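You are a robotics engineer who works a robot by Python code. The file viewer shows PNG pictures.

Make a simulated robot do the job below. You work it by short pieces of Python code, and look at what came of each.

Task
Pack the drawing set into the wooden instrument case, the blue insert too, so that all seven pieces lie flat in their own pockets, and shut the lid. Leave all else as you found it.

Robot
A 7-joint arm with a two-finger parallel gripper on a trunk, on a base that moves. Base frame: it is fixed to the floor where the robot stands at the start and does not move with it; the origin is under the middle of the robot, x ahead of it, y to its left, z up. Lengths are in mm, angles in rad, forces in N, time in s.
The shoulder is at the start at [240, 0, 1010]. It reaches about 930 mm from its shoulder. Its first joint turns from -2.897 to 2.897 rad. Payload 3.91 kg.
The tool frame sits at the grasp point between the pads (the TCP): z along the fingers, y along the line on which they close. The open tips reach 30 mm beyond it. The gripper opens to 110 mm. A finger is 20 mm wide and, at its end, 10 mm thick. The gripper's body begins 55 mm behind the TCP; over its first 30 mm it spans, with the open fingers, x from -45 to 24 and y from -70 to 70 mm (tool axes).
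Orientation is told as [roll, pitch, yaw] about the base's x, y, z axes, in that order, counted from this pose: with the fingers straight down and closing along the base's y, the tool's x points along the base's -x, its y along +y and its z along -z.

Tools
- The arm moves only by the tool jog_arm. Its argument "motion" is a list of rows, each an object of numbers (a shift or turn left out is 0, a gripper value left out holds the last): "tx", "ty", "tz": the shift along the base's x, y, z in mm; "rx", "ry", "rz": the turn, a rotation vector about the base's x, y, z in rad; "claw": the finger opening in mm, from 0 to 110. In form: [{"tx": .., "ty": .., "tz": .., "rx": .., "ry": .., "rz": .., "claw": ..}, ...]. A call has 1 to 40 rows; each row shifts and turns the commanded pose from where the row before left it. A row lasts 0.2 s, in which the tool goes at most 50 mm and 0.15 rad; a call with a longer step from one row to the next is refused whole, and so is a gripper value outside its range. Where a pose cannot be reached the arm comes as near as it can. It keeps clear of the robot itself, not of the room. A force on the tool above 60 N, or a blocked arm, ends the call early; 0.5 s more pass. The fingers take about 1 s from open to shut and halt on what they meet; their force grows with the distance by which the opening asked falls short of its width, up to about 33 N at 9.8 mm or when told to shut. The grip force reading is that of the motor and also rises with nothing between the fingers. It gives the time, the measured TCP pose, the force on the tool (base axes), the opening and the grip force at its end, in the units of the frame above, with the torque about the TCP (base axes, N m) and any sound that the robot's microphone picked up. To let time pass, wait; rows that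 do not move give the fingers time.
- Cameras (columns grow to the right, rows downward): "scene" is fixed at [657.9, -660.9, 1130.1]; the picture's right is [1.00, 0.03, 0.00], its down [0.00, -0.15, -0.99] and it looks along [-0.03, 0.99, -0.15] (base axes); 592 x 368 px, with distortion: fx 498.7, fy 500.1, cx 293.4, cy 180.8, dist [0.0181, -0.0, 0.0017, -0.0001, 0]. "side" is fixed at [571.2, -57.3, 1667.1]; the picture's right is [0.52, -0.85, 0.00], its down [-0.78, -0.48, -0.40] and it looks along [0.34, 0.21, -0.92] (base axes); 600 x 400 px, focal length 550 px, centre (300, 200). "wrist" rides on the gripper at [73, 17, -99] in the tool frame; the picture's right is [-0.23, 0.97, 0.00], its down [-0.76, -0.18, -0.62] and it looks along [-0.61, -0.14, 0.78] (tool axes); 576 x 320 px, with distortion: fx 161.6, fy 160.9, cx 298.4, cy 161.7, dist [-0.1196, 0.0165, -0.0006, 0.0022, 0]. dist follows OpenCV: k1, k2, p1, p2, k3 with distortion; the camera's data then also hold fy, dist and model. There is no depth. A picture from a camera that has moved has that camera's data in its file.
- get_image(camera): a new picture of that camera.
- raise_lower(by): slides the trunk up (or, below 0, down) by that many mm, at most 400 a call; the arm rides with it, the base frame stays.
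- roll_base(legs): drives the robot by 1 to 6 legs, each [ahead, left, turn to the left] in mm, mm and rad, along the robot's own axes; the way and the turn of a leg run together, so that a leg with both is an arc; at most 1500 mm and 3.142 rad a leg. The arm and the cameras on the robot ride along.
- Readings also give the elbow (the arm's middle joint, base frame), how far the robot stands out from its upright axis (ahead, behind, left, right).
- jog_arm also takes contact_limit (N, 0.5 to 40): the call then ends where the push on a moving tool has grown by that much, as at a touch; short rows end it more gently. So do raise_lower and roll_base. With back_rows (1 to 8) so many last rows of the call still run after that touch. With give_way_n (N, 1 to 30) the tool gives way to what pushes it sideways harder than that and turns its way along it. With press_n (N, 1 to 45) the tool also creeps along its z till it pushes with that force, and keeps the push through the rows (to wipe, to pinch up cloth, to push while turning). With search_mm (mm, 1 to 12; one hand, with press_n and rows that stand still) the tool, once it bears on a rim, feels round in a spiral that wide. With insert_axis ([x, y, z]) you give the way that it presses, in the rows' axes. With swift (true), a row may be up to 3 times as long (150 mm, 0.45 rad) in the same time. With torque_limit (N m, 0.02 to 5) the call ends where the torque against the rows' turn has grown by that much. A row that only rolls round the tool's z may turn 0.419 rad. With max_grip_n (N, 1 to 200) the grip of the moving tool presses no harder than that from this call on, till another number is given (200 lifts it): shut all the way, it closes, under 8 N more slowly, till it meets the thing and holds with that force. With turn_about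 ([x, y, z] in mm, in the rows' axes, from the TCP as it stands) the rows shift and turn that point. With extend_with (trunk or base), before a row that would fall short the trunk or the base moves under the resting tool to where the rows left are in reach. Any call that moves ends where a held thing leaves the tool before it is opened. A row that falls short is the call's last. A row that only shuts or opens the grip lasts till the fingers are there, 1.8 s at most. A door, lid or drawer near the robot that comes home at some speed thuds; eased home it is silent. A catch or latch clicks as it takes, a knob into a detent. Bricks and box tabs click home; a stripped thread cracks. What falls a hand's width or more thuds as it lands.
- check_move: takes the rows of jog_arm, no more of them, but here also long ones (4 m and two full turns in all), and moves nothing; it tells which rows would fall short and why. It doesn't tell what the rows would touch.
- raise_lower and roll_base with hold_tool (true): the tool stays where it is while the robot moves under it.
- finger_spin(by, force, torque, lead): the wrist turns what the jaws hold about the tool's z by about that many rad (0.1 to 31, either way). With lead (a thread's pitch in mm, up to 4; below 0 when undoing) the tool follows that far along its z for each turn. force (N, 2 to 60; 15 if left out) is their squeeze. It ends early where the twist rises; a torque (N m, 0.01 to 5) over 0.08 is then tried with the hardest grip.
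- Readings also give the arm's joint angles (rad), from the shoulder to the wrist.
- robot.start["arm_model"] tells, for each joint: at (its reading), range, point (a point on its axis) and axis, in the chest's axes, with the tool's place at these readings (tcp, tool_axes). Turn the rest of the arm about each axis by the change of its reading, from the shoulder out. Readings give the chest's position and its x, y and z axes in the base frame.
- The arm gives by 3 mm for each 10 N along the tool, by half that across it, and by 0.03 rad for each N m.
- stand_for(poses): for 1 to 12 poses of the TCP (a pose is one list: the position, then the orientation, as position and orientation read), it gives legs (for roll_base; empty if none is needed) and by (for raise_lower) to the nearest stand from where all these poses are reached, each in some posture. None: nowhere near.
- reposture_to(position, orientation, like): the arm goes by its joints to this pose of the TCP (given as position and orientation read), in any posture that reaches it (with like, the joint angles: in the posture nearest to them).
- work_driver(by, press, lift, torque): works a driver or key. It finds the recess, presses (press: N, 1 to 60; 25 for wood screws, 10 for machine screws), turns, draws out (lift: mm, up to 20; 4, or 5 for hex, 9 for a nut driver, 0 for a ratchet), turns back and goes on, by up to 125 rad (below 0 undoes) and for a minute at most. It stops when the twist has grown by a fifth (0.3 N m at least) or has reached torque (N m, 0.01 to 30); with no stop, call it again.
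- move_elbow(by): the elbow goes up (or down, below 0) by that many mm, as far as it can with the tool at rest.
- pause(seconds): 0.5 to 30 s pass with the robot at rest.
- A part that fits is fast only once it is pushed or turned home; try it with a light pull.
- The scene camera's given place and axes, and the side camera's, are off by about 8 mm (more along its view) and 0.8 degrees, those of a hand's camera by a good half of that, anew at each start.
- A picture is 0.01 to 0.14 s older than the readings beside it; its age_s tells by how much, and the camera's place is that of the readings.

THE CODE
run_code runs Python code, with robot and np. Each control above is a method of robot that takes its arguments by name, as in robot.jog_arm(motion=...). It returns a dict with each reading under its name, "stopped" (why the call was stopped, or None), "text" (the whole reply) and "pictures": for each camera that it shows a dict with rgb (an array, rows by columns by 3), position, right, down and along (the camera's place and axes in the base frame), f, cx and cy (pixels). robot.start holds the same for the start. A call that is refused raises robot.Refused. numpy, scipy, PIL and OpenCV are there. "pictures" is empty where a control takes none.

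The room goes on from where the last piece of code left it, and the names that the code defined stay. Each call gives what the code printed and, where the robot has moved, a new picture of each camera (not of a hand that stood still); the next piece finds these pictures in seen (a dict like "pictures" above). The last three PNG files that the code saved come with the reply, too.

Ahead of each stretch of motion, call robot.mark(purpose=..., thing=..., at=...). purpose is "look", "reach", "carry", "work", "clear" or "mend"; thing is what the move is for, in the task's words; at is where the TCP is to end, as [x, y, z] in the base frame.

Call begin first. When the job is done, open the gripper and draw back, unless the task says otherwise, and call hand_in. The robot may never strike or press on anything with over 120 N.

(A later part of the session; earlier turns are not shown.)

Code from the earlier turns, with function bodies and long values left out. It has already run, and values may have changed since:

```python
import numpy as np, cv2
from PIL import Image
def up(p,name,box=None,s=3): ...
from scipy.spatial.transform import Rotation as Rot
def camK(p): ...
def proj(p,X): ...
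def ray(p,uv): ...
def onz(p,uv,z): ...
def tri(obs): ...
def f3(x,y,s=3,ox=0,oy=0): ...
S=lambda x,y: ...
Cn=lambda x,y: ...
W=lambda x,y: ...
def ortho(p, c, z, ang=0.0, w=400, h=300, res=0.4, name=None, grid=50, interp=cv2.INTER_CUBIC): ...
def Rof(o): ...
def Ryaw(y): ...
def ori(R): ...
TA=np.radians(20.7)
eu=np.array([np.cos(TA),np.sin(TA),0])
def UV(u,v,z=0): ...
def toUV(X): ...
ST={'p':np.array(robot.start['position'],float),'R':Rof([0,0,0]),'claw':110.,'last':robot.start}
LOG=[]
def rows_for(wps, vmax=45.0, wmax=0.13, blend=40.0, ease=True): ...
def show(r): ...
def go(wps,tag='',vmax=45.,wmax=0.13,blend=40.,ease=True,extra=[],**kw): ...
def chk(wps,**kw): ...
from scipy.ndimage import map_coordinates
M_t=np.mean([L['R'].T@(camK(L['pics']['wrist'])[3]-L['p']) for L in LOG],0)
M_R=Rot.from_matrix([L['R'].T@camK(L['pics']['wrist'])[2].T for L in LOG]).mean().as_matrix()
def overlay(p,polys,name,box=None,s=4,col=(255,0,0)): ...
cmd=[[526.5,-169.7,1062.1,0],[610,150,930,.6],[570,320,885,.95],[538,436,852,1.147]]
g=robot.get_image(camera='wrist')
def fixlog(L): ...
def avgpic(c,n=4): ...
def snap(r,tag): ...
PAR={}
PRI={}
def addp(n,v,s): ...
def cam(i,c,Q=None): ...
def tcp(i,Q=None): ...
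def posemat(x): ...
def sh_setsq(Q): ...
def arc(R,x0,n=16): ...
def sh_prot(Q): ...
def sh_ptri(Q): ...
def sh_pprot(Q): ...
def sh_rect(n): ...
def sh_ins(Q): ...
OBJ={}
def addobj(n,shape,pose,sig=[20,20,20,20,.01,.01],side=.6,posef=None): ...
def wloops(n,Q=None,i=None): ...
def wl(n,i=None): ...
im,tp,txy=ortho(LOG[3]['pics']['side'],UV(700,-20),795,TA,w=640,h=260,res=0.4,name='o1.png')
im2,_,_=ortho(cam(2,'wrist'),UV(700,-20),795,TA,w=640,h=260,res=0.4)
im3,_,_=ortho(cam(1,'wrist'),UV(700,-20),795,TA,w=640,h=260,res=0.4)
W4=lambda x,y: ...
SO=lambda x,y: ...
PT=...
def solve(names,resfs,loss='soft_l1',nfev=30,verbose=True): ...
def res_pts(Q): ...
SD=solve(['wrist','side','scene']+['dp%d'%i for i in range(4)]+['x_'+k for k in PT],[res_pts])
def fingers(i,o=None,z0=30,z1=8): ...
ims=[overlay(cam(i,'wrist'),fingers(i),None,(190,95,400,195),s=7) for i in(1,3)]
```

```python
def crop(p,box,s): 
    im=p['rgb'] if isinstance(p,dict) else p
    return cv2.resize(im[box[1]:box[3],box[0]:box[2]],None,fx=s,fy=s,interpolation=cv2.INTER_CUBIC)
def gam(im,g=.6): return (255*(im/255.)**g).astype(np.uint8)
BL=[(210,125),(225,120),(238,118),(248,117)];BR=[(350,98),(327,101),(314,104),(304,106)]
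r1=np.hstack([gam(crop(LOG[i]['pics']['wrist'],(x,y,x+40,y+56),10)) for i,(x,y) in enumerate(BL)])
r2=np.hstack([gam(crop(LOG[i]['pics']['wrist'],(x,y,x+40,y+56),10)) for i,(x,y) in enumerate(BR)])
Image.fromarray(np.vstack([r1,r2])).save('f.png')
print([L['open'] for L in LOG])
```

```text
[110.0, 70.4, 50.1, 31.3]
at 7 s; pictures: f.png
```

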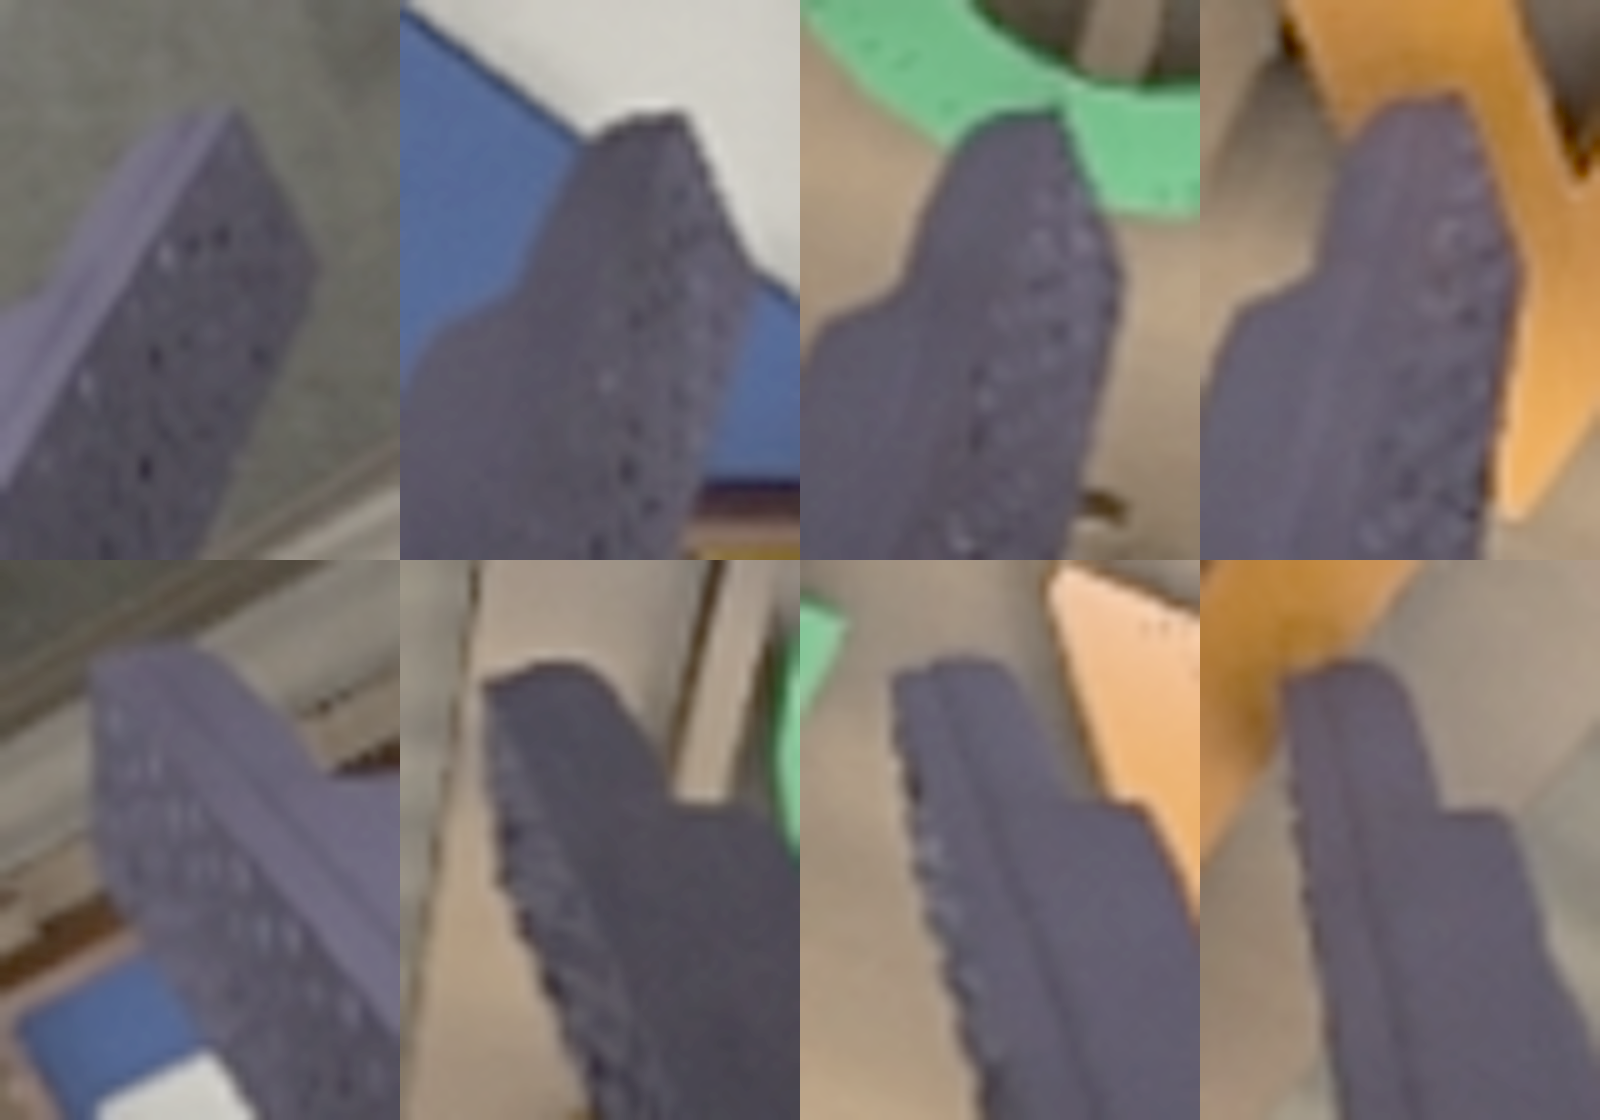

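```python
FO=[]
for i,(a,b,c) in enumerate(zip([(235,105),(683,112),(1060,105),(1462,92)],[(320,262),(757,272),(1125,272),(1527,265)],[(89,660),(483,682),(890,672),(1280,682)])):
    FO.append((i,1,-1,f3(a[0]-400*i,a[1],10,*BL[i])));FO.append((i,-1,-1,f3(b[0]-400*i,b[1],10,*BL[i])));FO.append((i,1,1,f3(c[0]-400*i,c[1]-560,10,*BR[i])))
FO.append((0,-1,1,f3(96,865-560,10,*BR[0])))
addp('fing',[0.5,10,30],[1,.5,.4])
def res_fing(Q):
    out=[]
    for i,sx,sy,uv in FO:
        p,R=tcp(i,Q);d,hw,tz=Q['fing']
        out.append((proj(cam(i,'wrist',Q),p+R@np.array([sx*hw,sy*(LOG[i]['open']/2+d),tz]))-uv)/0.35)
    return np.concatenate(out)
SD=solve(['wrist','side','scene','fing']+['dp%d'%i for i in range(4)]+['x_'+k for k in PT],[res_pts,res_fing])
for n in ['wrist','side','scene','fing']+['dp%d'%i for i in range(4)]: print(n,PAR[n],SD[n])
print(res_fing(PAR)*.35)
for k,o in PT.items(): print(k,PAR['x_'+k],SD['x_'+k],[float(np.round(np.linalg.norm(proj(cam(i,c),PAR['x_'+k])-uv),1)) for i,c,uv in o])
```

```text
cost 58.377414198771355 302 it 6
wrist [-8.65  0.69  0.28 -2.48 -6.82 -1.6 ] [0.65 0.32 0.88 1.92 3.77 1.82]
side [ -2.93  -1.3    5.19  -4.97 -11.47   3.91] [4.61 4.64 3.47 5.6  5.34 2.37]
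scene [ 1.55  1.41  2.86  8.85  1.98 -8.24] [3.15 3.76 4.41 4.63 5.81 3.12]
fing [ 0.95  9.17 30.01] [0.23 0.13 0.4 ]
dp0 [-0.12 -0.06 -0.08 -0.31  0.26  0.49] [0.47 0.48 0.48 1.34 1.43 1.29]
dp1 [0.12 0.26 0.23 0.69 0.13 0.03] [0.38 0.42 0.42 1.35 1.42 1.24]
dp2 [ 0.56  0.02  0.06  0.08 -0.35 -1.12] [0.34 0.38 0.44 1.45 1.47 1.35]
dp3 [-0.55 -0.21 -0.22 -0.11  0.33  0.25] [0.39 0.45 0.46 1.49 1.47 1.38]
[ 0.09  0.12  0.03  0.28  0.22  0.33  0.04 -0.3   0.04  0.32 -0.09 -0.16 -0.01 -0.08  0.27  0.23  0.06  0.32 -0.05 -0.1  -0.4  -0.03 -0.06 -0.36 -0.21 -0.59]
triRA [497.39 434.89 813.86] [0.56 1.01 1.66] [0.4, 0.6, 0.2, 0.2, 0.2]
triR [531.34 348.8  813.59] [0.54 0.56 1.3 ] [0.3, 0.2, 0.2, 0.2, 1.0]
triF [583.91 466.85 814.65] [0.82 1.14 1.6 ] [0.1, 0.4, 0.2, 0.5]
inRA [516.88 425.28 814.3 ] [0.58 0.95 1.69] [0.1, 0.5, 0.1, 0.4]
inR [529.49 390.78 815.23] [0.58 0.7  1.48] [0.2, 0.2, 0.3, 1.1]
protL [550.09 335.95 814.2 ] [0.56 0.55 1.24] [0.3, 0.1, 0.0, 0.1, 0.3, 0.4]
protR [584.76 245.94 814.34] [0.68 0.6  1.34] [0.6, 0.3, 0.2, 0.5]
screw [537.67 331.12 803.6 ] [0.55 0.55 1.28] [0.1, 0.3, 0.1, 0.2, 0.5, 0.6]
bNR [578.98 197.48 802.5 ] [0.67 0.59 1.29] [0.1, 0.2, 0.1, 0.2, 0.4]
bNL [478.95 458.24 802.12] [0.64 1.35 1.99] [0.5, 0.2, 0.3]
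pRA [631.57 128.53 809.33] [1.16 0.77 3.24] [0.1, 0.2]
pF [719.88 161.93 809.05] [1.08 0.88 1.59] [0.3, 0.1, 0.3, 0.3]
pR [666.35  41.8  808.09] [1.1  0.77 1.84] [0.2, 0.1, 0.3]
ppL [707.87  43.51 809.29] [1.17 0.9  1.57] [0.4, 0.4, 0.5]
ppR [742.59 -46.64 807.69] [1.52 1.19 2.07] [0.2, 0.2]
hL [753.68 140.82 826.18] [1.2  0.89 1.58] [0.8, 0.1, 0.2, 0.6]
hR [804.71   9.89 825.34] [1.44 1.04 1.65] [0.2, 0.2, 0.1]
sFR [816.9  299.59 803.48] [1.31 0.97 1.44] [0.3, 0.4, 0.1]
sFL [724.33 545.12 801.72] [1.34 2.65 3.02] [0.1, 0.2]
iNL [926.52 207.09 802.51] [1.91 1.65 2.63] [0.4, 0.4]
iFL [1032.5   258.33  803.32] [2.48 1.98 3.32] [0.0, 0.0]
iNR [1020.56    8.82  801.8 ] [2.42 1.61 2.72] [0.2, 0.1]
lidL [773.24 198.45 954.82] [1.34 1.45 1.54] [0.5, 0.3, 0.4]
at 7 s; pictures: none, as the robot has not moved
```

```python
def ang(d): return np.degrees(np.arctan2(d[1],d[0]))
X=lambda k:PAR['x_'+k]
addobj('setsq',sh_setsq,[*X('triRA')[:2],814.2,ang(X('triF')-X('triRA')),0,0],[20,20,20,20,.3,.3])
th=ang(X('protL')-X('protR'))-90
addobj('prot',sh_prot,[*((X('protL')+X('protR'))/2+7*eu)[:2],814.2,th,0,0],[20,20,20,20,3,3]);addp('s_prot',[48,-7,26,5,2.5],[5,8,5,8,1])
addobj('ptri',sh_ptri,[*X('pRA')[:2],811,20.7,0,0],side=1)
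addobj('pprot',sh_pprot,[*((X('ppL')+X('ppR'))/2+8*eu)[:2],811,20.7,0,0],side=1)
addp('s_setsq',[96,15,2.5],[5,3,.7]);addp('s_ptri',[98,3],[5,1]);addp('s_pprot',[49,-8,3],[5,8,1])
def handmask(i):
    m=np.zeros((320,576),np.uint8);p,R=tcp(i);c=cam(i,'wrist');o=LOG[i]['open']/2
    cv2.fillPoly(m,[np.array([[0,320],[95,320],[148,235],[168,199],[426,159],[464,200],[575,310],[575,320]])],1)
    for s in(1,-1):
        for (z0,z1,t,hw) in[(30.5,0,11.5,10.5),(8,-60,21,12)]:
            q=np.array([[x,s*y,z] for x in(-hw,hw) for y in(o+.3,o+t) for z in(z0,z1)])
            cv2.fillConvexPoly(m,cv2.convexHull(np.round(proj(c,q@R.T+p)).astype(np.int32)),1)
    return m
def polymask(c,polys,shape):
    m=np.zeros(shape[:2],np.uint8)
    for Pl in polys:
        Pl=np.array(Pl,float);pts=np.concatenate([np.linspace(a,b,20) for a,b in zip(Pl,np.roll(Pl,-1,0))]);uv=proj(c,pts);uv=uv[np.abs(uv).max(1)<3000]
        if len(uv)>2: cv2.fillPoly(m,[np.round(uv).astype(np.int32)],1)
    return m
EDG={}
def measure(n,i,c,test=None,mask=None,rng=2.5,step=2.5,skip=(),endm=2.0,minc=18,feat=None,sig=.3,half=1.6):
    cm=cam(i,c);im=cm['rgb'].astype(float);H,Wd=im.shape[:2]
    F=im if feat is None else feat(im)
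    if F.ndim==2:F=F[...,None]
    m=handmask(i) if c=='wrist' else np.zeros((H,Wd),np.uint8)
    if mask is not None: m=m|mask
    m=cv2.dilate(m,np.ones((5,5),np.uint8))
    rec=[]
    for li,(l,t,zz) in enumerate(wloops(n,None,i)):
        for e in range(len(l)-1):
            if (li,e) in skip: continue
            A,B=l[e],l[e+1];d=(B-A);nout=np.cross(d,zz);nout/=np.linalg.norm(nout)
            ua,ub=proj(cm,[A,B]);Lp=np.linalg.norm(ub-ua)
            if min(ua.min(),ub.min())<-5000: continue
            Lp=min(Lp,400)
            if len(l)>11 and np.linalg.norm(d)<15: ts=np.linspace(0,1,max(1,int(Lp/step))+2)[1:-1]
            elif Lp>2*endm+.5: ts=np.linspace(endm/Lp,1-endm/Lp,max(1,int((Lp-2*endm)/step)+1)) if Lp>2*endm+step else [.5]
            else: continue
            for s in ts:
                Xp=A+s*d;lev=OBJ[n]['side'] if (cm['position']-Xp)@nout>0 else 0
                Xp=Xp-lev*t*zz;u0,u1,u2=proj(cm,[Xp,Xp+d*1e-3,Xp+nout*.1]);tg=u1-u0;tg/=np.linalg.norm(tg)+1e-12;nn=np.array([tg[1],-tg[0]])
                if nn@(u2-u0)<0: nn=-nn
                if not(5<u0[0]<Wd-6 and 5<u0[1]<H-6) or m[int(round(u0[1])),int(round(u0[0]))]: continue
                ss=np.arange(-rng-3,rng+3.01,.125);pts=u0+ss[:,None]*nn
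                pr=np.mean([np.stack([map_coordinates(F[...,k],[pts[:,1]+a*tg[1],pts[:,0]+a*tg[0]],order=1,mode='nearest') for k in range(F.shape[2])],1) for a in(-.7,0,.7)],0)
                g=np.linalg.norm(pr[8:]-pr[:-8],axis=1);sg=ss[4:-4];g[np.abs(sg)>rng]=0;s0=sg[np.argmax(g)];ok=True
                for _ in range(2):
                    ci=pr[np.abs(ss-s0+half)<.45].mean(0);co=pr[np.abs(ss-s0-half)<.45].mean(0);dc=co-ci
                    if np.linalg.norm(dc)<minc: ok=False;break
                    v=(pr-ci)@dc/(dc@dc)-.5;k=np.where((v[:-1]<0)&(v[1:]>=0))[0]
                    if not len(k): ok=False;break
                    k=k[np.argmin(np.abs(ss[k]-s0))];s0=ss[k]+.125*(-v[k])/(v[k+1]-v[k])
                    if abs(s0)>rng+.5: ok=False;break
                if not ok: continue
                if test is not None:
                    pp=np.array([u0+(s0-2)*nn,u0+(s0+2)*nn]);cc=np.stack([map_coordinates(im[...,k],[pp[:,1],pp[:,0]],order=1,mode='nearest') for k in range(3)],1)
                    if not test(cc[0],cc[1]): continue
                rec.append([li,e,s,lev,*(u0+s0*nn),*nn,sig])
    EDG[n,i,c]=np.array(rec).reshape(-1,9);return len(rec)
def eres(key,Q,cs=None):
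    n,i,c=key;E=EDG[key]
    if not len(E): return np.zeros(0)
    if cs is None: cs={}
    if (i,c) not in cs: cs[i,c]=cam(i,c,Q)
    Xs=np.zeros((len(E),3))
    for li,(l,t,zz) in enumerate(wloops(n,Q,i)):
        k=E[:,0]==li;e=E[k,1].astype(int);s=E[k,2:3];Xs[k]=l[e]*(1-s)+l[e+1]*s-E[k,3:4]*t*zz
    return ((proj(cs[i,c],Xs)-E[:,4:6])*E[:,6:8]).sum(1)-(Q['bias_'+c][0] if False else 0)
def res_edges(keys):
    def f(Q):
        cs={};return np.concatenate([eres(k,Q,cs)/EDG[k][:,8] for k in keys])
    return f
def erep(keys):
    for k in keys:
        r=eres(k,PAR)
        print(k,len(r),'mean %.2f rms %.2f'%(r.mean(),r.std()) if len(r) else '')
orange=lambda a,b:a[0]>130 and a[0]-a[2]>45 and a[0]>b[0]+12
green=lambda a,b:a[1]>a[0]+20 and b[1]<b[0]+8
whitep=lambda a,b:b.mean()>105 and a[2]>a[0]+8 and a.mean()<100
fgreen=lambda im:np.dstack([im[...,1]*1.0,2*(im[...,1]-im[...,0])])
def meas_all(rng):
    for i,c in[(1,'wrist'),(2,'wrist'),(3,'wrist'),(0,'side'),(0,'scene')]: measure('setsq',i,c,orange,rng=rng)
    for i,c in[(0,'wrist'),(1,'wrist'),(2,'wrist'),(3,'wrist'),(3,'side'),(0,'scene')]: measure('prot',i,c,green,rng=rng)
    for n in('ptri','pprot'):
        for i,c in[(0,'wrist'),(1,'wrist'),(2,'wrist'),(3,'side'),(0,'scene')]: measure(n,i,c,whitep,rng=rng)
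    return list(EDG)
def res_level(Q): return np.array([(Q['o_ptri'][2]-Q['o_pprot'][2])/.1,(Q['s_ptri'][1]-Q['s_pprot'][2])/.1,(Q['s_setsq'][2]-Q['s_prot'][4])/.3])
G=['wrist','side','scene','fing']+['dp%d'%i for i in range(4)]
ON=['o_setsq','o_prot','o_ptri','o_pprot','s_setsq','s_prot','s_ptri','s_pprot']
keys=meas_all(3.5);solve(ON,[res_edges(keys),res_level])
keys=meas_all(2);SD=solve(G+ON+['x_'+k for k in PT],[res_edges(keys),res_level,res_pts,res_fing],nfev=8)
erep(keys)
for n in G+ON: print(n,PAR[n],SD[n])
Image.fromarray(np.vstack([overlay(cam(3,'wrist'),wl('setsq')+wl('prot'),None,(70,0,390,180),5),overlay(cam(1,'wrist'),wl('setsq')+wl('prot')+wl('ptri')+wl('pprot'),None,(120,80,520,190),4)])).save('f.png')
```

```text
cost 1180.6293540211125 1440 it 6
cost 621.3060659304032 1737 it 6
('setsq', 1, 'wrist') 77 mean -0.01 rms 0.15
('setsq', 2, 'wrist') 57 mean 0.05 rms 0.13
('setsq', 3, 'wrist') 138 mean -0.00 rms 0.12
('setsq', 0, 'side') 71 mean 0.02 rms 0.11
('setsq', 0, 'scene') 35 mean -0.15 rms 0.60
('prot', 0, 'wrist') 78 mean 0.00 rms 0.28
('prot', 1, 'wrist') 57 mean -0.11 rms 0.35
('prot', 2, 'wrist') 109 mean -0.01 rms 0.46
('prot', 3, 'wrist') 171 mean -0.05 rms 0.46
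('prot', 3, 'side') 80 mean 0.11 rms 0.41
('prot', 0, 'scene') 34 mean 0.08 rms 0.22
('ptri', 0, 'wrist') 17 mean -0.05 rms 0.11
('ptri', 1, 'wrist') 61 mean -0.02 rms 0.09
('ptri', 2, 'wrist') 171 mean 0.00 rms 0.06
('ptri', 3, 'side') 67 mean 0.02 rms 0.10
('ptri', 0, 'scene') 33 mean 0.02 rms 0.07
('pprot', 0, 'wrist') 7 mean 0.07 rms 0.11
('pprot', 1, 'wrist') 45 mean -0.01 rms 0.09
('pprot', 2, 'wrist') 0 
('pprot', 3, 'side') 56 mean 0.00 rms 0.12
('pprot', 0, 'scene') 31 mean 0.00 rms 0.08
wrist [-8.76  0.82  0.17 -2.15 -6.05 -0.45] [0.44 0.24 0.84 1.26 1.58 1.44]
side [-2.6  -0.61  4.91 -6.2  -9.9   1.53] [3.4  2.58 1.78 3.03 3.94 1.5 ]
scene [ 0.64  5.07 -0.33 10.82 -3.13 -7.52] [1.86 2.   2.05 1.72 2.44 1.74]
fing [ 0.96  9.15 30.  ] [0.22 0.13 0.4 ]
dp0 [-0.03 -0.07  0.06 -0.57 -0.38  1.67] [0.46 0.47 0.46 1.14 1.32 1.1 ]
dp1 [ 0.1   0.36  0.44  0.54  0.23 -0.45] [0.33 0.33 0.31 1.05 1.26 0.85]
dp2 [ 0.49 -0.02 -0.24  0.1   0.58 -1.1 ] [0.3  0.31 0.31 1.15 1.24 0.86]
dp3 [-0.43 -0.21 -0.23 -0.25  0.04 -0.65] [0.37 0.4  0.36 1.3  1.37 0.94]
o_setsq [497.54 434.03 814.81  20.84   0.21   0.02] [0.47 0.61 1.08 0.1  0.17 0.17]
o_prot [573.33 293.29 814.84  21.37   0.04   0.6 ] [0.49 0.41 1.05 0.11 0.13 0.28]
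o_ptri [630.37 128.67 811.45  20.92   0.    -0.  ] [0.58 0.39 1.08 0.1  0.01 0.01]
o_pprot [729.38   0.41 811.44  21.07  -0.    -0.  ] [0.82 0.49 1.09 0.18 0.01 0.01]
s_setsq [94.72 14.81  1.14] [0.26 0.08 0.26]
s_prot [47.62 -6.48 29.8   5.42  1.1 ] [0.13 0.16 0.14 0.17 0.27]
s_ptri [98.01  2.86] [0.25 0.2 ]
s_pprot [48.95 -6.62  2.87] [0.16 0.22 0.2 ]
at 7 s; pictures: f.png
```

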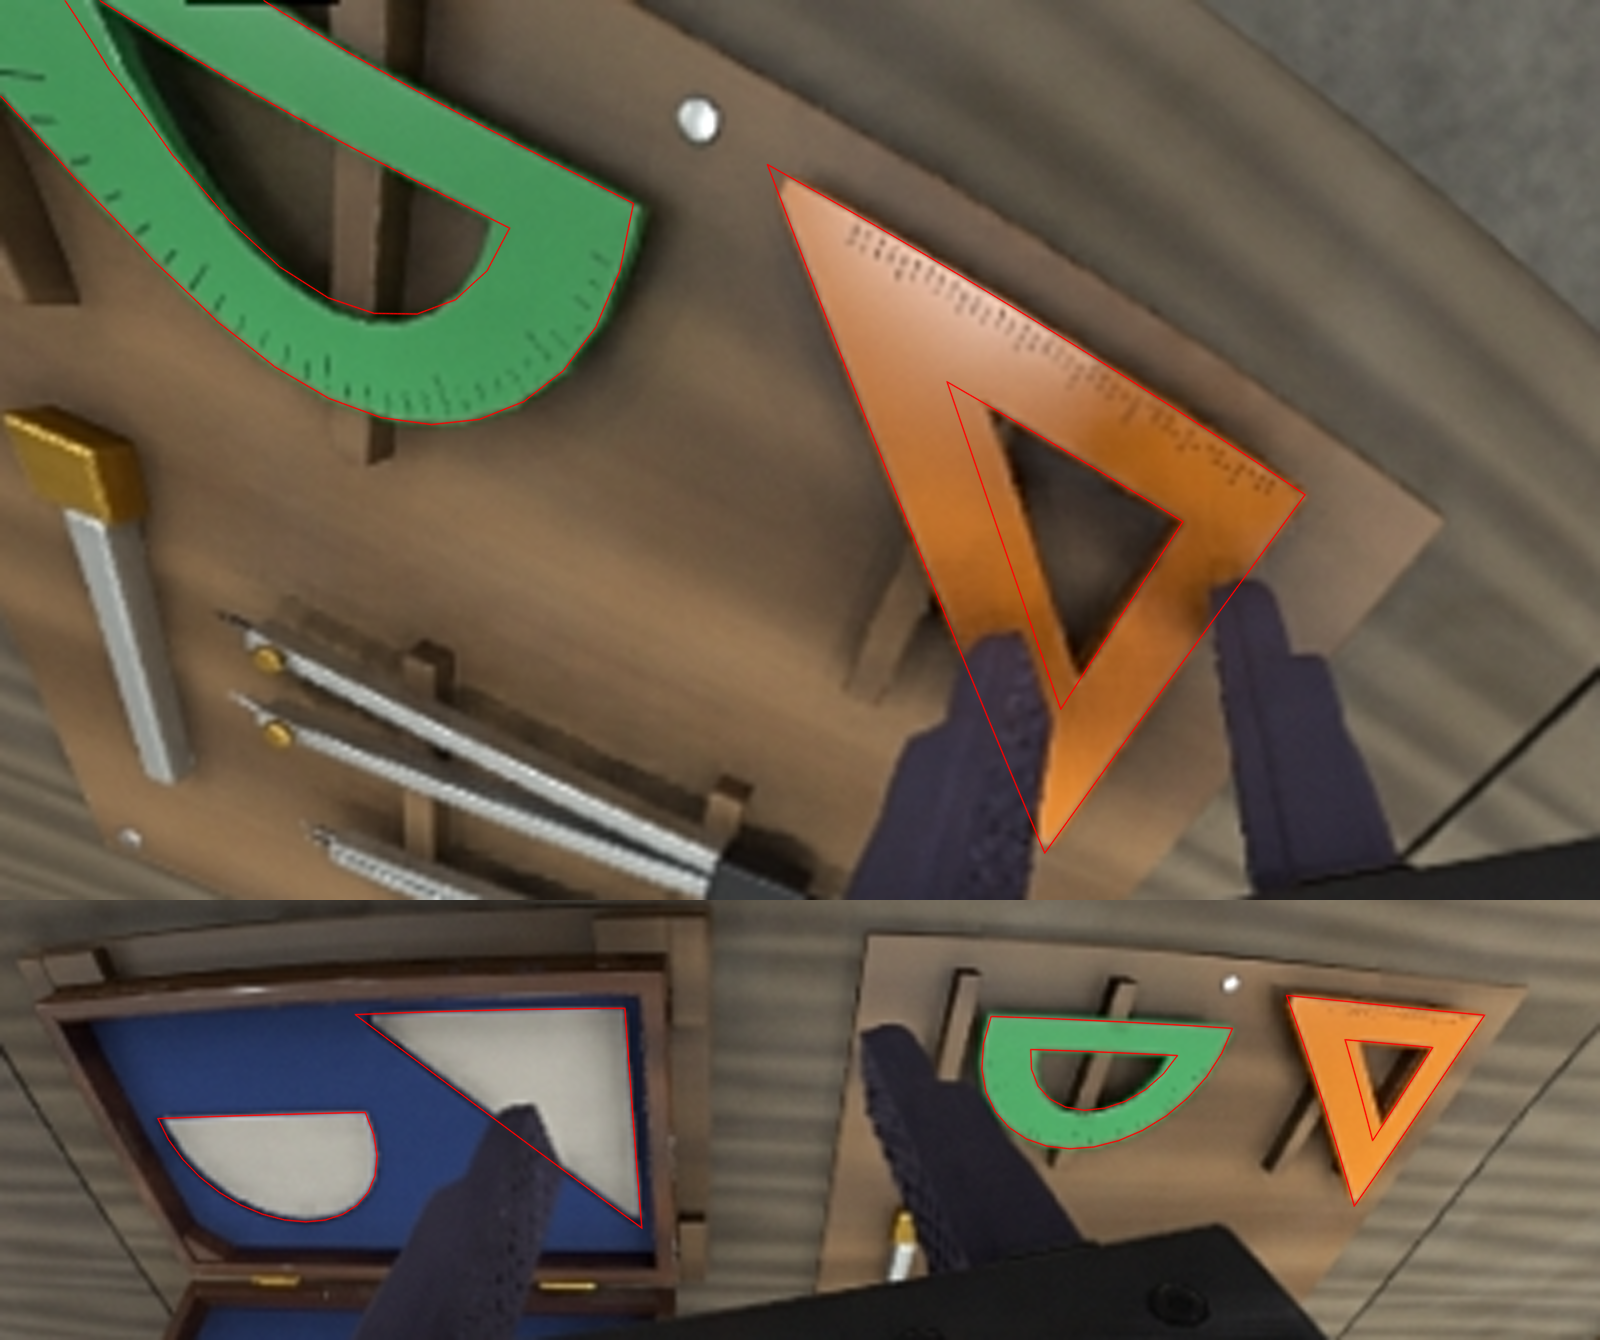

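```python
def sh_setsq(Q):
    L,w,t,li=Q['s_setsq']
    return [(np.array([[0,0],[0,-L],[L,0],[0,0]]),t),(np.array([[w,-w],[w+li,-w],[w,-w-li],[w,-w]]),t)]
def sh_prot(Q):
    R,x0,r,x1,t,cx,c2=Q['s_prot']
    return [(arc(R,x0-c2)+[c2,0],t),(arc(r,x1-cx,12)[::-1]+[cx,0],t)]
OBJ['setsq']['shape']=sh_setsq;OBJ['prot']['shape']=sh_prot
addp('s_setsq',[94.7,14.8,1.2,37],[5,3,.7,5]);addp('s_prot',[47.6,-6.5,26,5.4,1.2,5,0],[5,8,5,8,1,8,.001])
for rng in(3,2):
    keys=meas_all(rng);SD=solve((G+['x_'+k for k in PT] if rng==2 else [])+ON,[res_edges(keys),res_level,res_pts,res_fing],nfev=6)
erep([k for k in keys if k[0] in('setsq','prot')])
for n in G+ON: print(n,PAR[n],SD[n])
def loc(n,xy,i=None,z=0):
    p,R=OBJ[n]['posef'](PAR,i);return p+R@np.array([xy[0],xy[1],z])
L_,w_,_,li_=PAR['s_setsq'];do=L_/2**.5;di=(2*w_+li_)/2**.5;print('bar',do-di)
dm=(do+di)/2;g=loc('setsq',np.array([1,-1])*dm/2**.5);yawg=np.radians(PAR['o_setsq'][3]+45);print(g,yawg,tcp(3)[0])
def fpoly(p,R,o):
    return [np.array([[10,s*o/2,30],[10,s*(o/2+10),30],[-10,s*(o/2+10),30],[-10,s*o/2,30],[10,s*o/2,30]])@R.T+p for s in(1,-1)]
Image.fromarray(np.vstack([overlay(cam(3,'wrist'),wl('setsq')+wl('prot')+fpoly(g+[0,0,30],Ryaw(yawg),25),None,(70,0,390,180),5),overlay(cam(2,'wrist'),wl('setsq')+wl('prot')+fpoly(g+[0,0,30],Ryaw(yawg),25),None,(210,60,410,170),8)])).save('f.png')
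```

```text
cost 322.54168323297756 1663 it 3
cost 341.72591848820826 1787 it 2
('setsq', 1, 'wrist') 84 mean -0.00 rms 0.14
('setsq', 2, 'wrist') 56 mean 0.04 rms 0.16
('setsq', 3, 'wrist') 158 mean -0.00 rms 0.13
('setsq', 0, 'side') 83 mean 0.02 rms 0.11
('setsq', 0, 'scene') 35 mean -0.05 rms 0.42
('prot', 0, 'wrist') 79 mean -0.03 rms 0.16
('prot', 1, 'wrist') 57 mean -0.14 rms 0.14
('prot', 2, 'wrist') 112 mean -0.01 rms 0.15
('prot', 3, 'wrist') 177 mean 0.02 rms 0.18
('prot', 3, 'side') 78 mean 0.08 rms 0.13
('prot', 0, 'scene') 33 mean 0.05 rms 0.16
wrist [-8.73  0.77  0.18 -2.36 -6.28 -0.65] [0.44 0.24 0.84 1.25 1.57 1.43]
side [-1.92  0.35  5.28 -7.25 -9.17  1.67] [3.38 2.53 1.74 2.97 3.91 1.49]
scene [ 1.07  5.1  -0.73 11.27 -3.49 -6.88] [1.85 1.98 2.04 1.71 2.43 1.73]
fing [ 0.96  9.16 30.  ] [0.22 0.13 0.4 ]
dp0 [-0.05 -0.11  0.03 -0.63 -0.59  1.69] [0.46 0.47 0.46 1.14 1.32 1.09]
dp1 [ 0.11  0.41  0.44  0.31  0.04 -0.42] [0.33 0.33 0.31 1.04 1.26 0.85]
dp2 [ 0.49  0.03 -0.25 -0.27  0.42 -1.13] [0.3  0.31 0.3  1.14 1.23 0.86]
dp3 [-0.4  -0.28 -0.2   0.03  0.7  -0.64] [0.37 0.39 0.35 1.29 1.37 0.93]
o_setsq [497.51 433.97 814.8   20.87   0.31   0.02] [0.47 0.6  1.07 0.1  0.16 0.17]
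o_prot [572.77 293.12 814.51  21.41   0.06  -0.06] [0.49 0.41 1.04 0.11 0.12 0.26]
o_ptri [630.42 128.72 811.46  20.93   0.    -0.  ] [0.58 0.39 1.08 0.1  0.01 0.01]
o_pprot [729.44   0.48 811.44  21.08  -0.    -0.  ] [0.82 0.49 1.09 0.18 0.01 0.01]
s_setsq [94.79 14.85  0.82 37.13] [0.26 0.08 0.25 0.17]
s_prot [47.94 -5.81 26.07  6.11  0.86  6.13 -0.  ] [0.12 0.16 0.12 0.16 0.25 0.21 0.  ]
s_ptri [98.    2.84] [0.25 0.2 ]
s_pprot [48.97 -6.59  2.85] [0.16 0.22 0.2 ]
bar 19.764273063844698
[549.66 410.61 814.58] 1.1496935815471083 [537.34 436.32 853.81]
at 7 s; pictures: f.png
```

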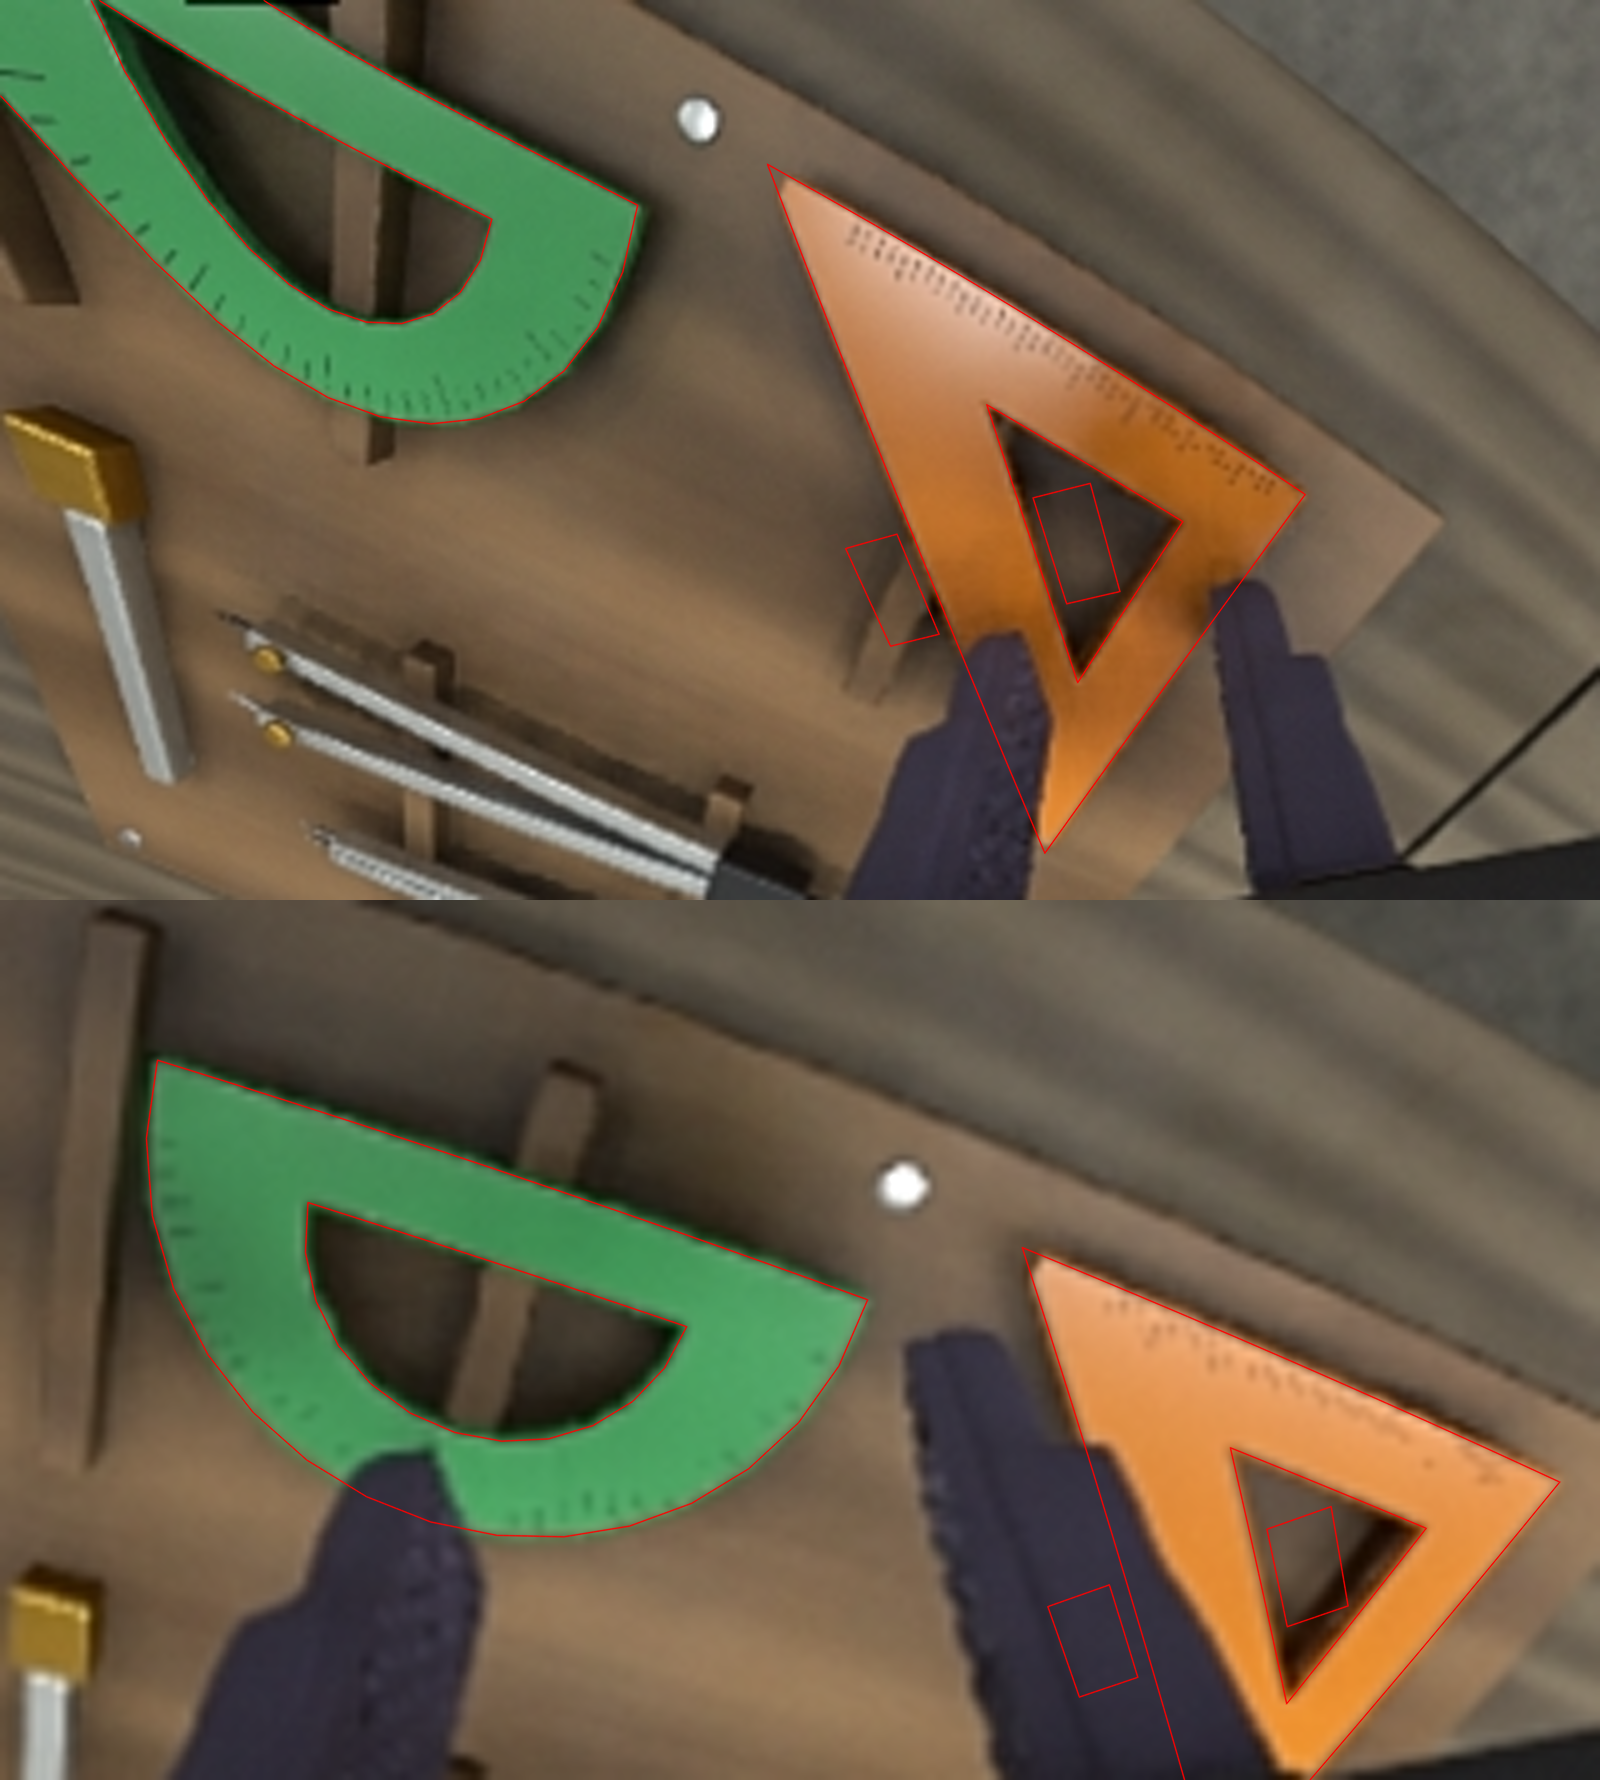

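```python
_rows_for=rows_for
def rows_for(wps,vmax=45.,wmax=0.13,blend=40.,ease=True):
    rows,p,R,c=_rows_for(wps,vmax,wmax,blend,ease)
    cs=[ST['claw']]
    for w in wps: cs.append(cs[-1] if len(w)<3 or w[2] is None else float(w[2]))
    ch=[(a,b) for a,b in zip(cs[:-1],cs[1:]) if abs(a-b)>1e-6]
    if ch:   # steps only: each new opening is asked for once, when its leg starts
        k=0;cur=cs[0]
        for row in rows:
            v=row['claw']
            if k<len(ch) and abs(v-ch[k][0])>1e-6 and k==0: cur=ch[0][1];k=1
            elif 0<k<len(ch) and (v-ch[k][0])*(ch[k][1]-ch[k][0])>1e-6 and (np.sign(ch[k][1]-ch[k][0])==np.sign(v-pv)): cur=ch[k][1];k+=1
            row['claw']=cur;pv=v
        rows[-1]['claw']=cs[-1]
    return rows,p,R,c
r=go([([g[0],g[1],848.5],Ryaw(yawg),24)],'over bar',vmax=10,extra=[{}])
def newshot(i): addp('dp%d'%i,np.zeros(6),[.5,.5,.5,1.5,1.5,1.5])
i=len(LOG)-1;newshot(i)
overlay(cam(i,'wrist'),wl('setsq')+fingers(i),'f.png',(200,20,400,190),7);
```

```text
t 8.3 pos [549.8, 410.8, 848.8] ori [0.001, 0.002, 1.145] F [-0.4, -0.2, 0.1] T [0.01, -0.02, 0.01] open 23.8 gf 0.1 
 q [-1.799, 1.604, 1.491, 1.749, 1.525, 1.644, 2.044] elbow [190.3, 358.0, 1025.9] stopped None
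   ["joints allow a turn about the tool's z of: [0.873, -5.061]"]
 log 4 over bar err [0.14 0.19 0.3 ]
at 8 s; pictures: scene, wrist, side, f.png
```

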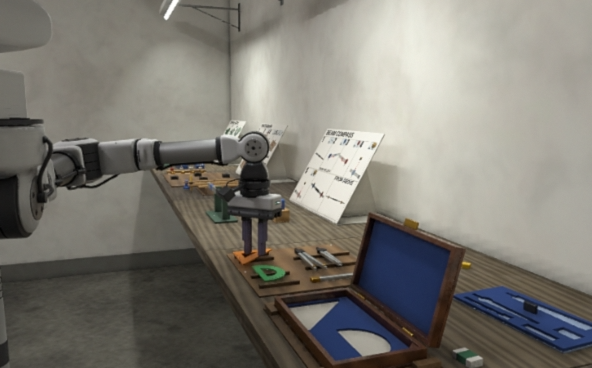

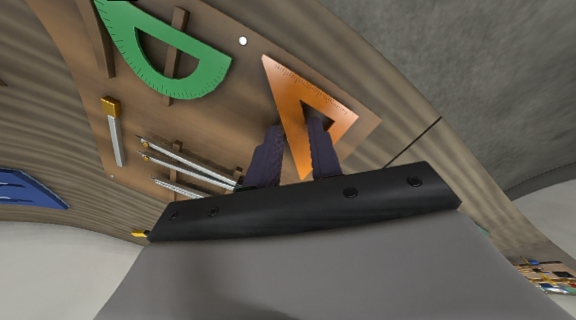

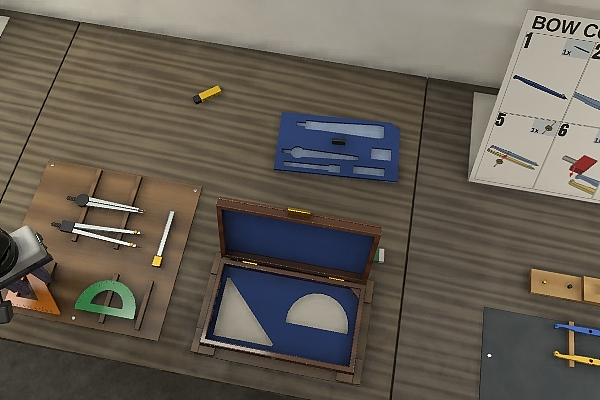

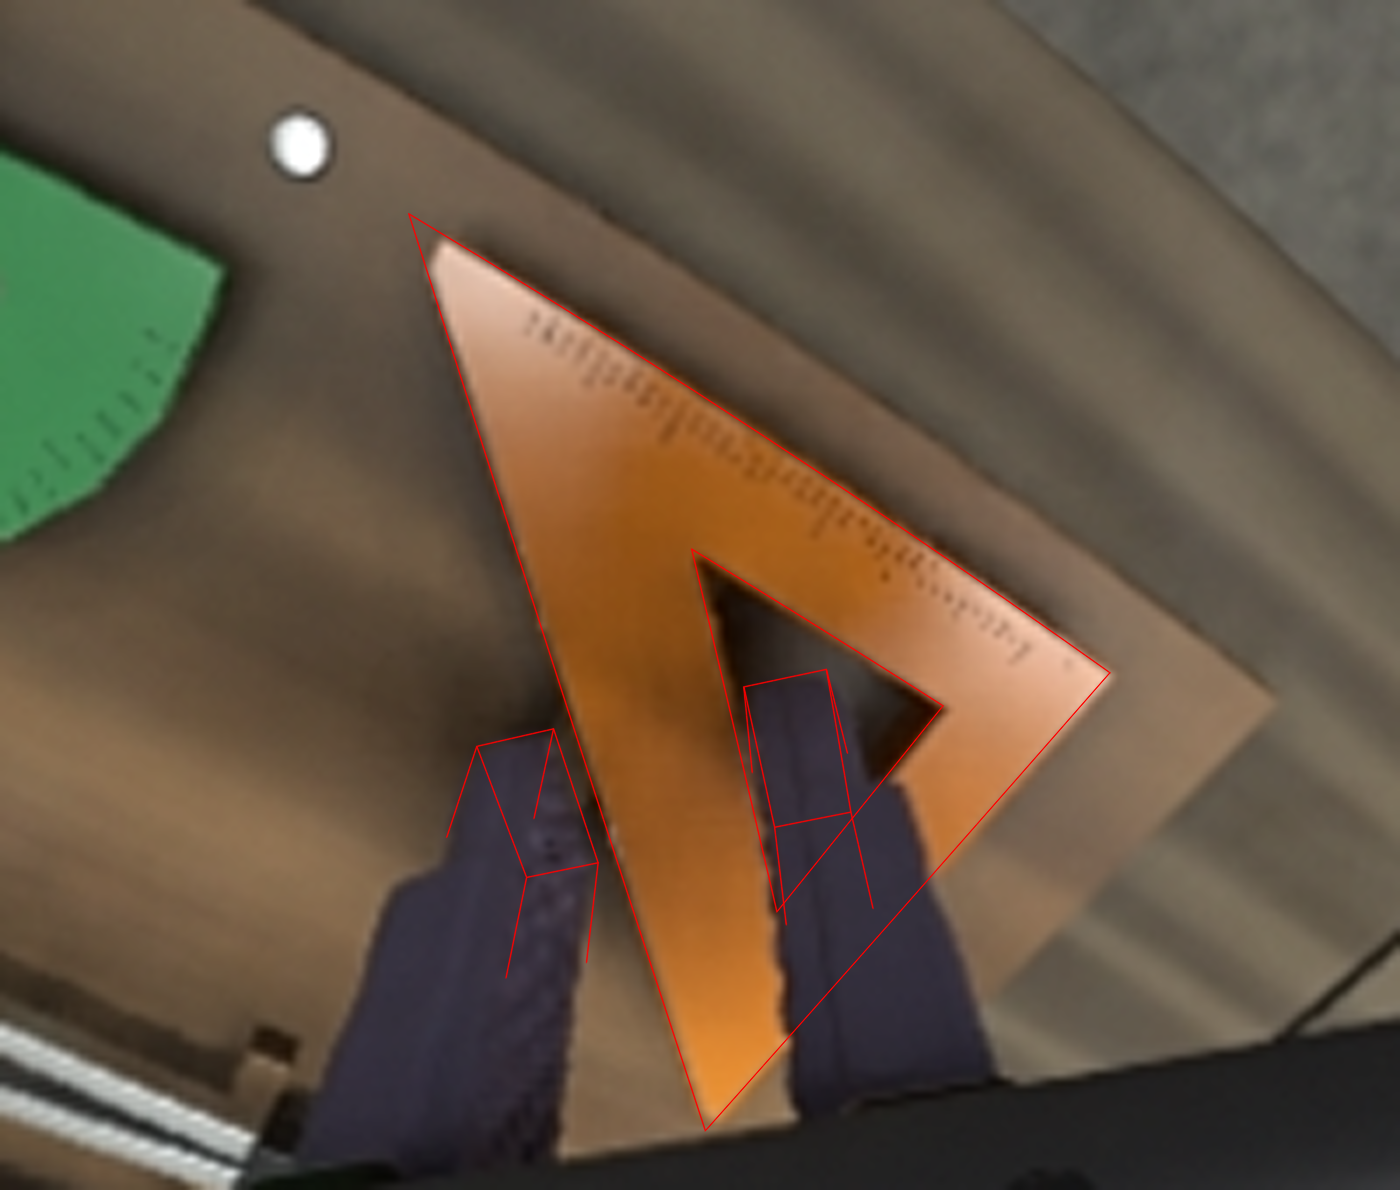

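```python
def touch(dz=10,step=.8,lim=2.0,tag='touch',d=np.array([0,0,-1.]),**kw):
    n=int(np.ceil(dz/step));rows=[dict(tx=float(d[0]*step),ty=float(d[1]*step),tz=float(d[2]*step))]*n
    r=robot.jog_arm(motion=rows,contact_limit=lim,**kw);show(r)
    if r['stopped']: 
        pm=np.array(r['position'],float); ST['p']=ST['p']+d*((pm-ST['p'])@d)
    else: ST['p']=ST['p']+d*step*n
    ST['last']=r;i=snap(r,tag);newshot(i);print(' log',i,tag,LOG[i]['p']);return r
_go=go
def go(*a,**k):
    r=_go(*a,**k);i=len(LOG)-1;newshot(i);print('  mean pose',LOG[i]['p'],ori(LOG[i]['R'])*1000);return r
r=touch(10,.8,2.0)
print(r['text'])
i=len(LOG)-1
overlay(cam(i,'wrist'),wl('setsq')+fingers(i),'f.png',(200,20,400,190),7);
```

```text
t 10.8 pos [547.8, 411.7, 842.3] ori [0.001, 0.002, 1.145] F [0.5, 0.3, 0.5] T [-0.03, 0.02, -0.01] open 23.8 gf 0.0 
 q [-1.803, 1.595, 1.501, 1.752, 1.534, 1.635, 2.046] elbow [190.2, 358.2, 1022.0] stopped stopped in row 10: the force on the tool changed by as much as was asked; the commanded pose now lies on the row's line, as far along as the tool got
   ["joints allow a turn about the tool's z of: [0.873, -5.061]", "stopped in row 10: the force on the tool changed by as much as was asked; the commanded pose now lies on the row's line, as far along as the tool got"]
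 log 5 touch [547.68 411.16 842.25]
clock: 10.8
position: [547.8, 411.7, 842.3]
orientation: [0.001, 0.002, 1.145]
ft_force: [0.5, 0.3, 0.5]
ft_torque: [-0.03, 0.02, -0.01]
opening: 23.8
gripper_force: 0.0
joint angles: [-1.803, 1.595, 1.501, 1.752, 1.534, 1.635, 2.046]
elbow: [190.2, 358.2, 1022.0]
joints allow a turn about the tool's z of: [0.873, -5.061]
trunk travel left (down, up): [-526.0, 156.0]
robot x, y, heading: [-0.0, -2.6, -0.001]
stands out: [610.0, 340.0, 459.0, 340.0]
chest position: [140.7, -0.7, 1011.1]
chest axes: [[1.0, 0.0, 0.0], [0.0, 1.0, 0.0], [0.0, 0.0, 1.0]]
stopped in row 10: the force on the tool changed by as much as was asked; the commanded pose now lies on the row's line, as far along as the tool got
at 11 s; pictures: scene, wrist, side, f.png
```

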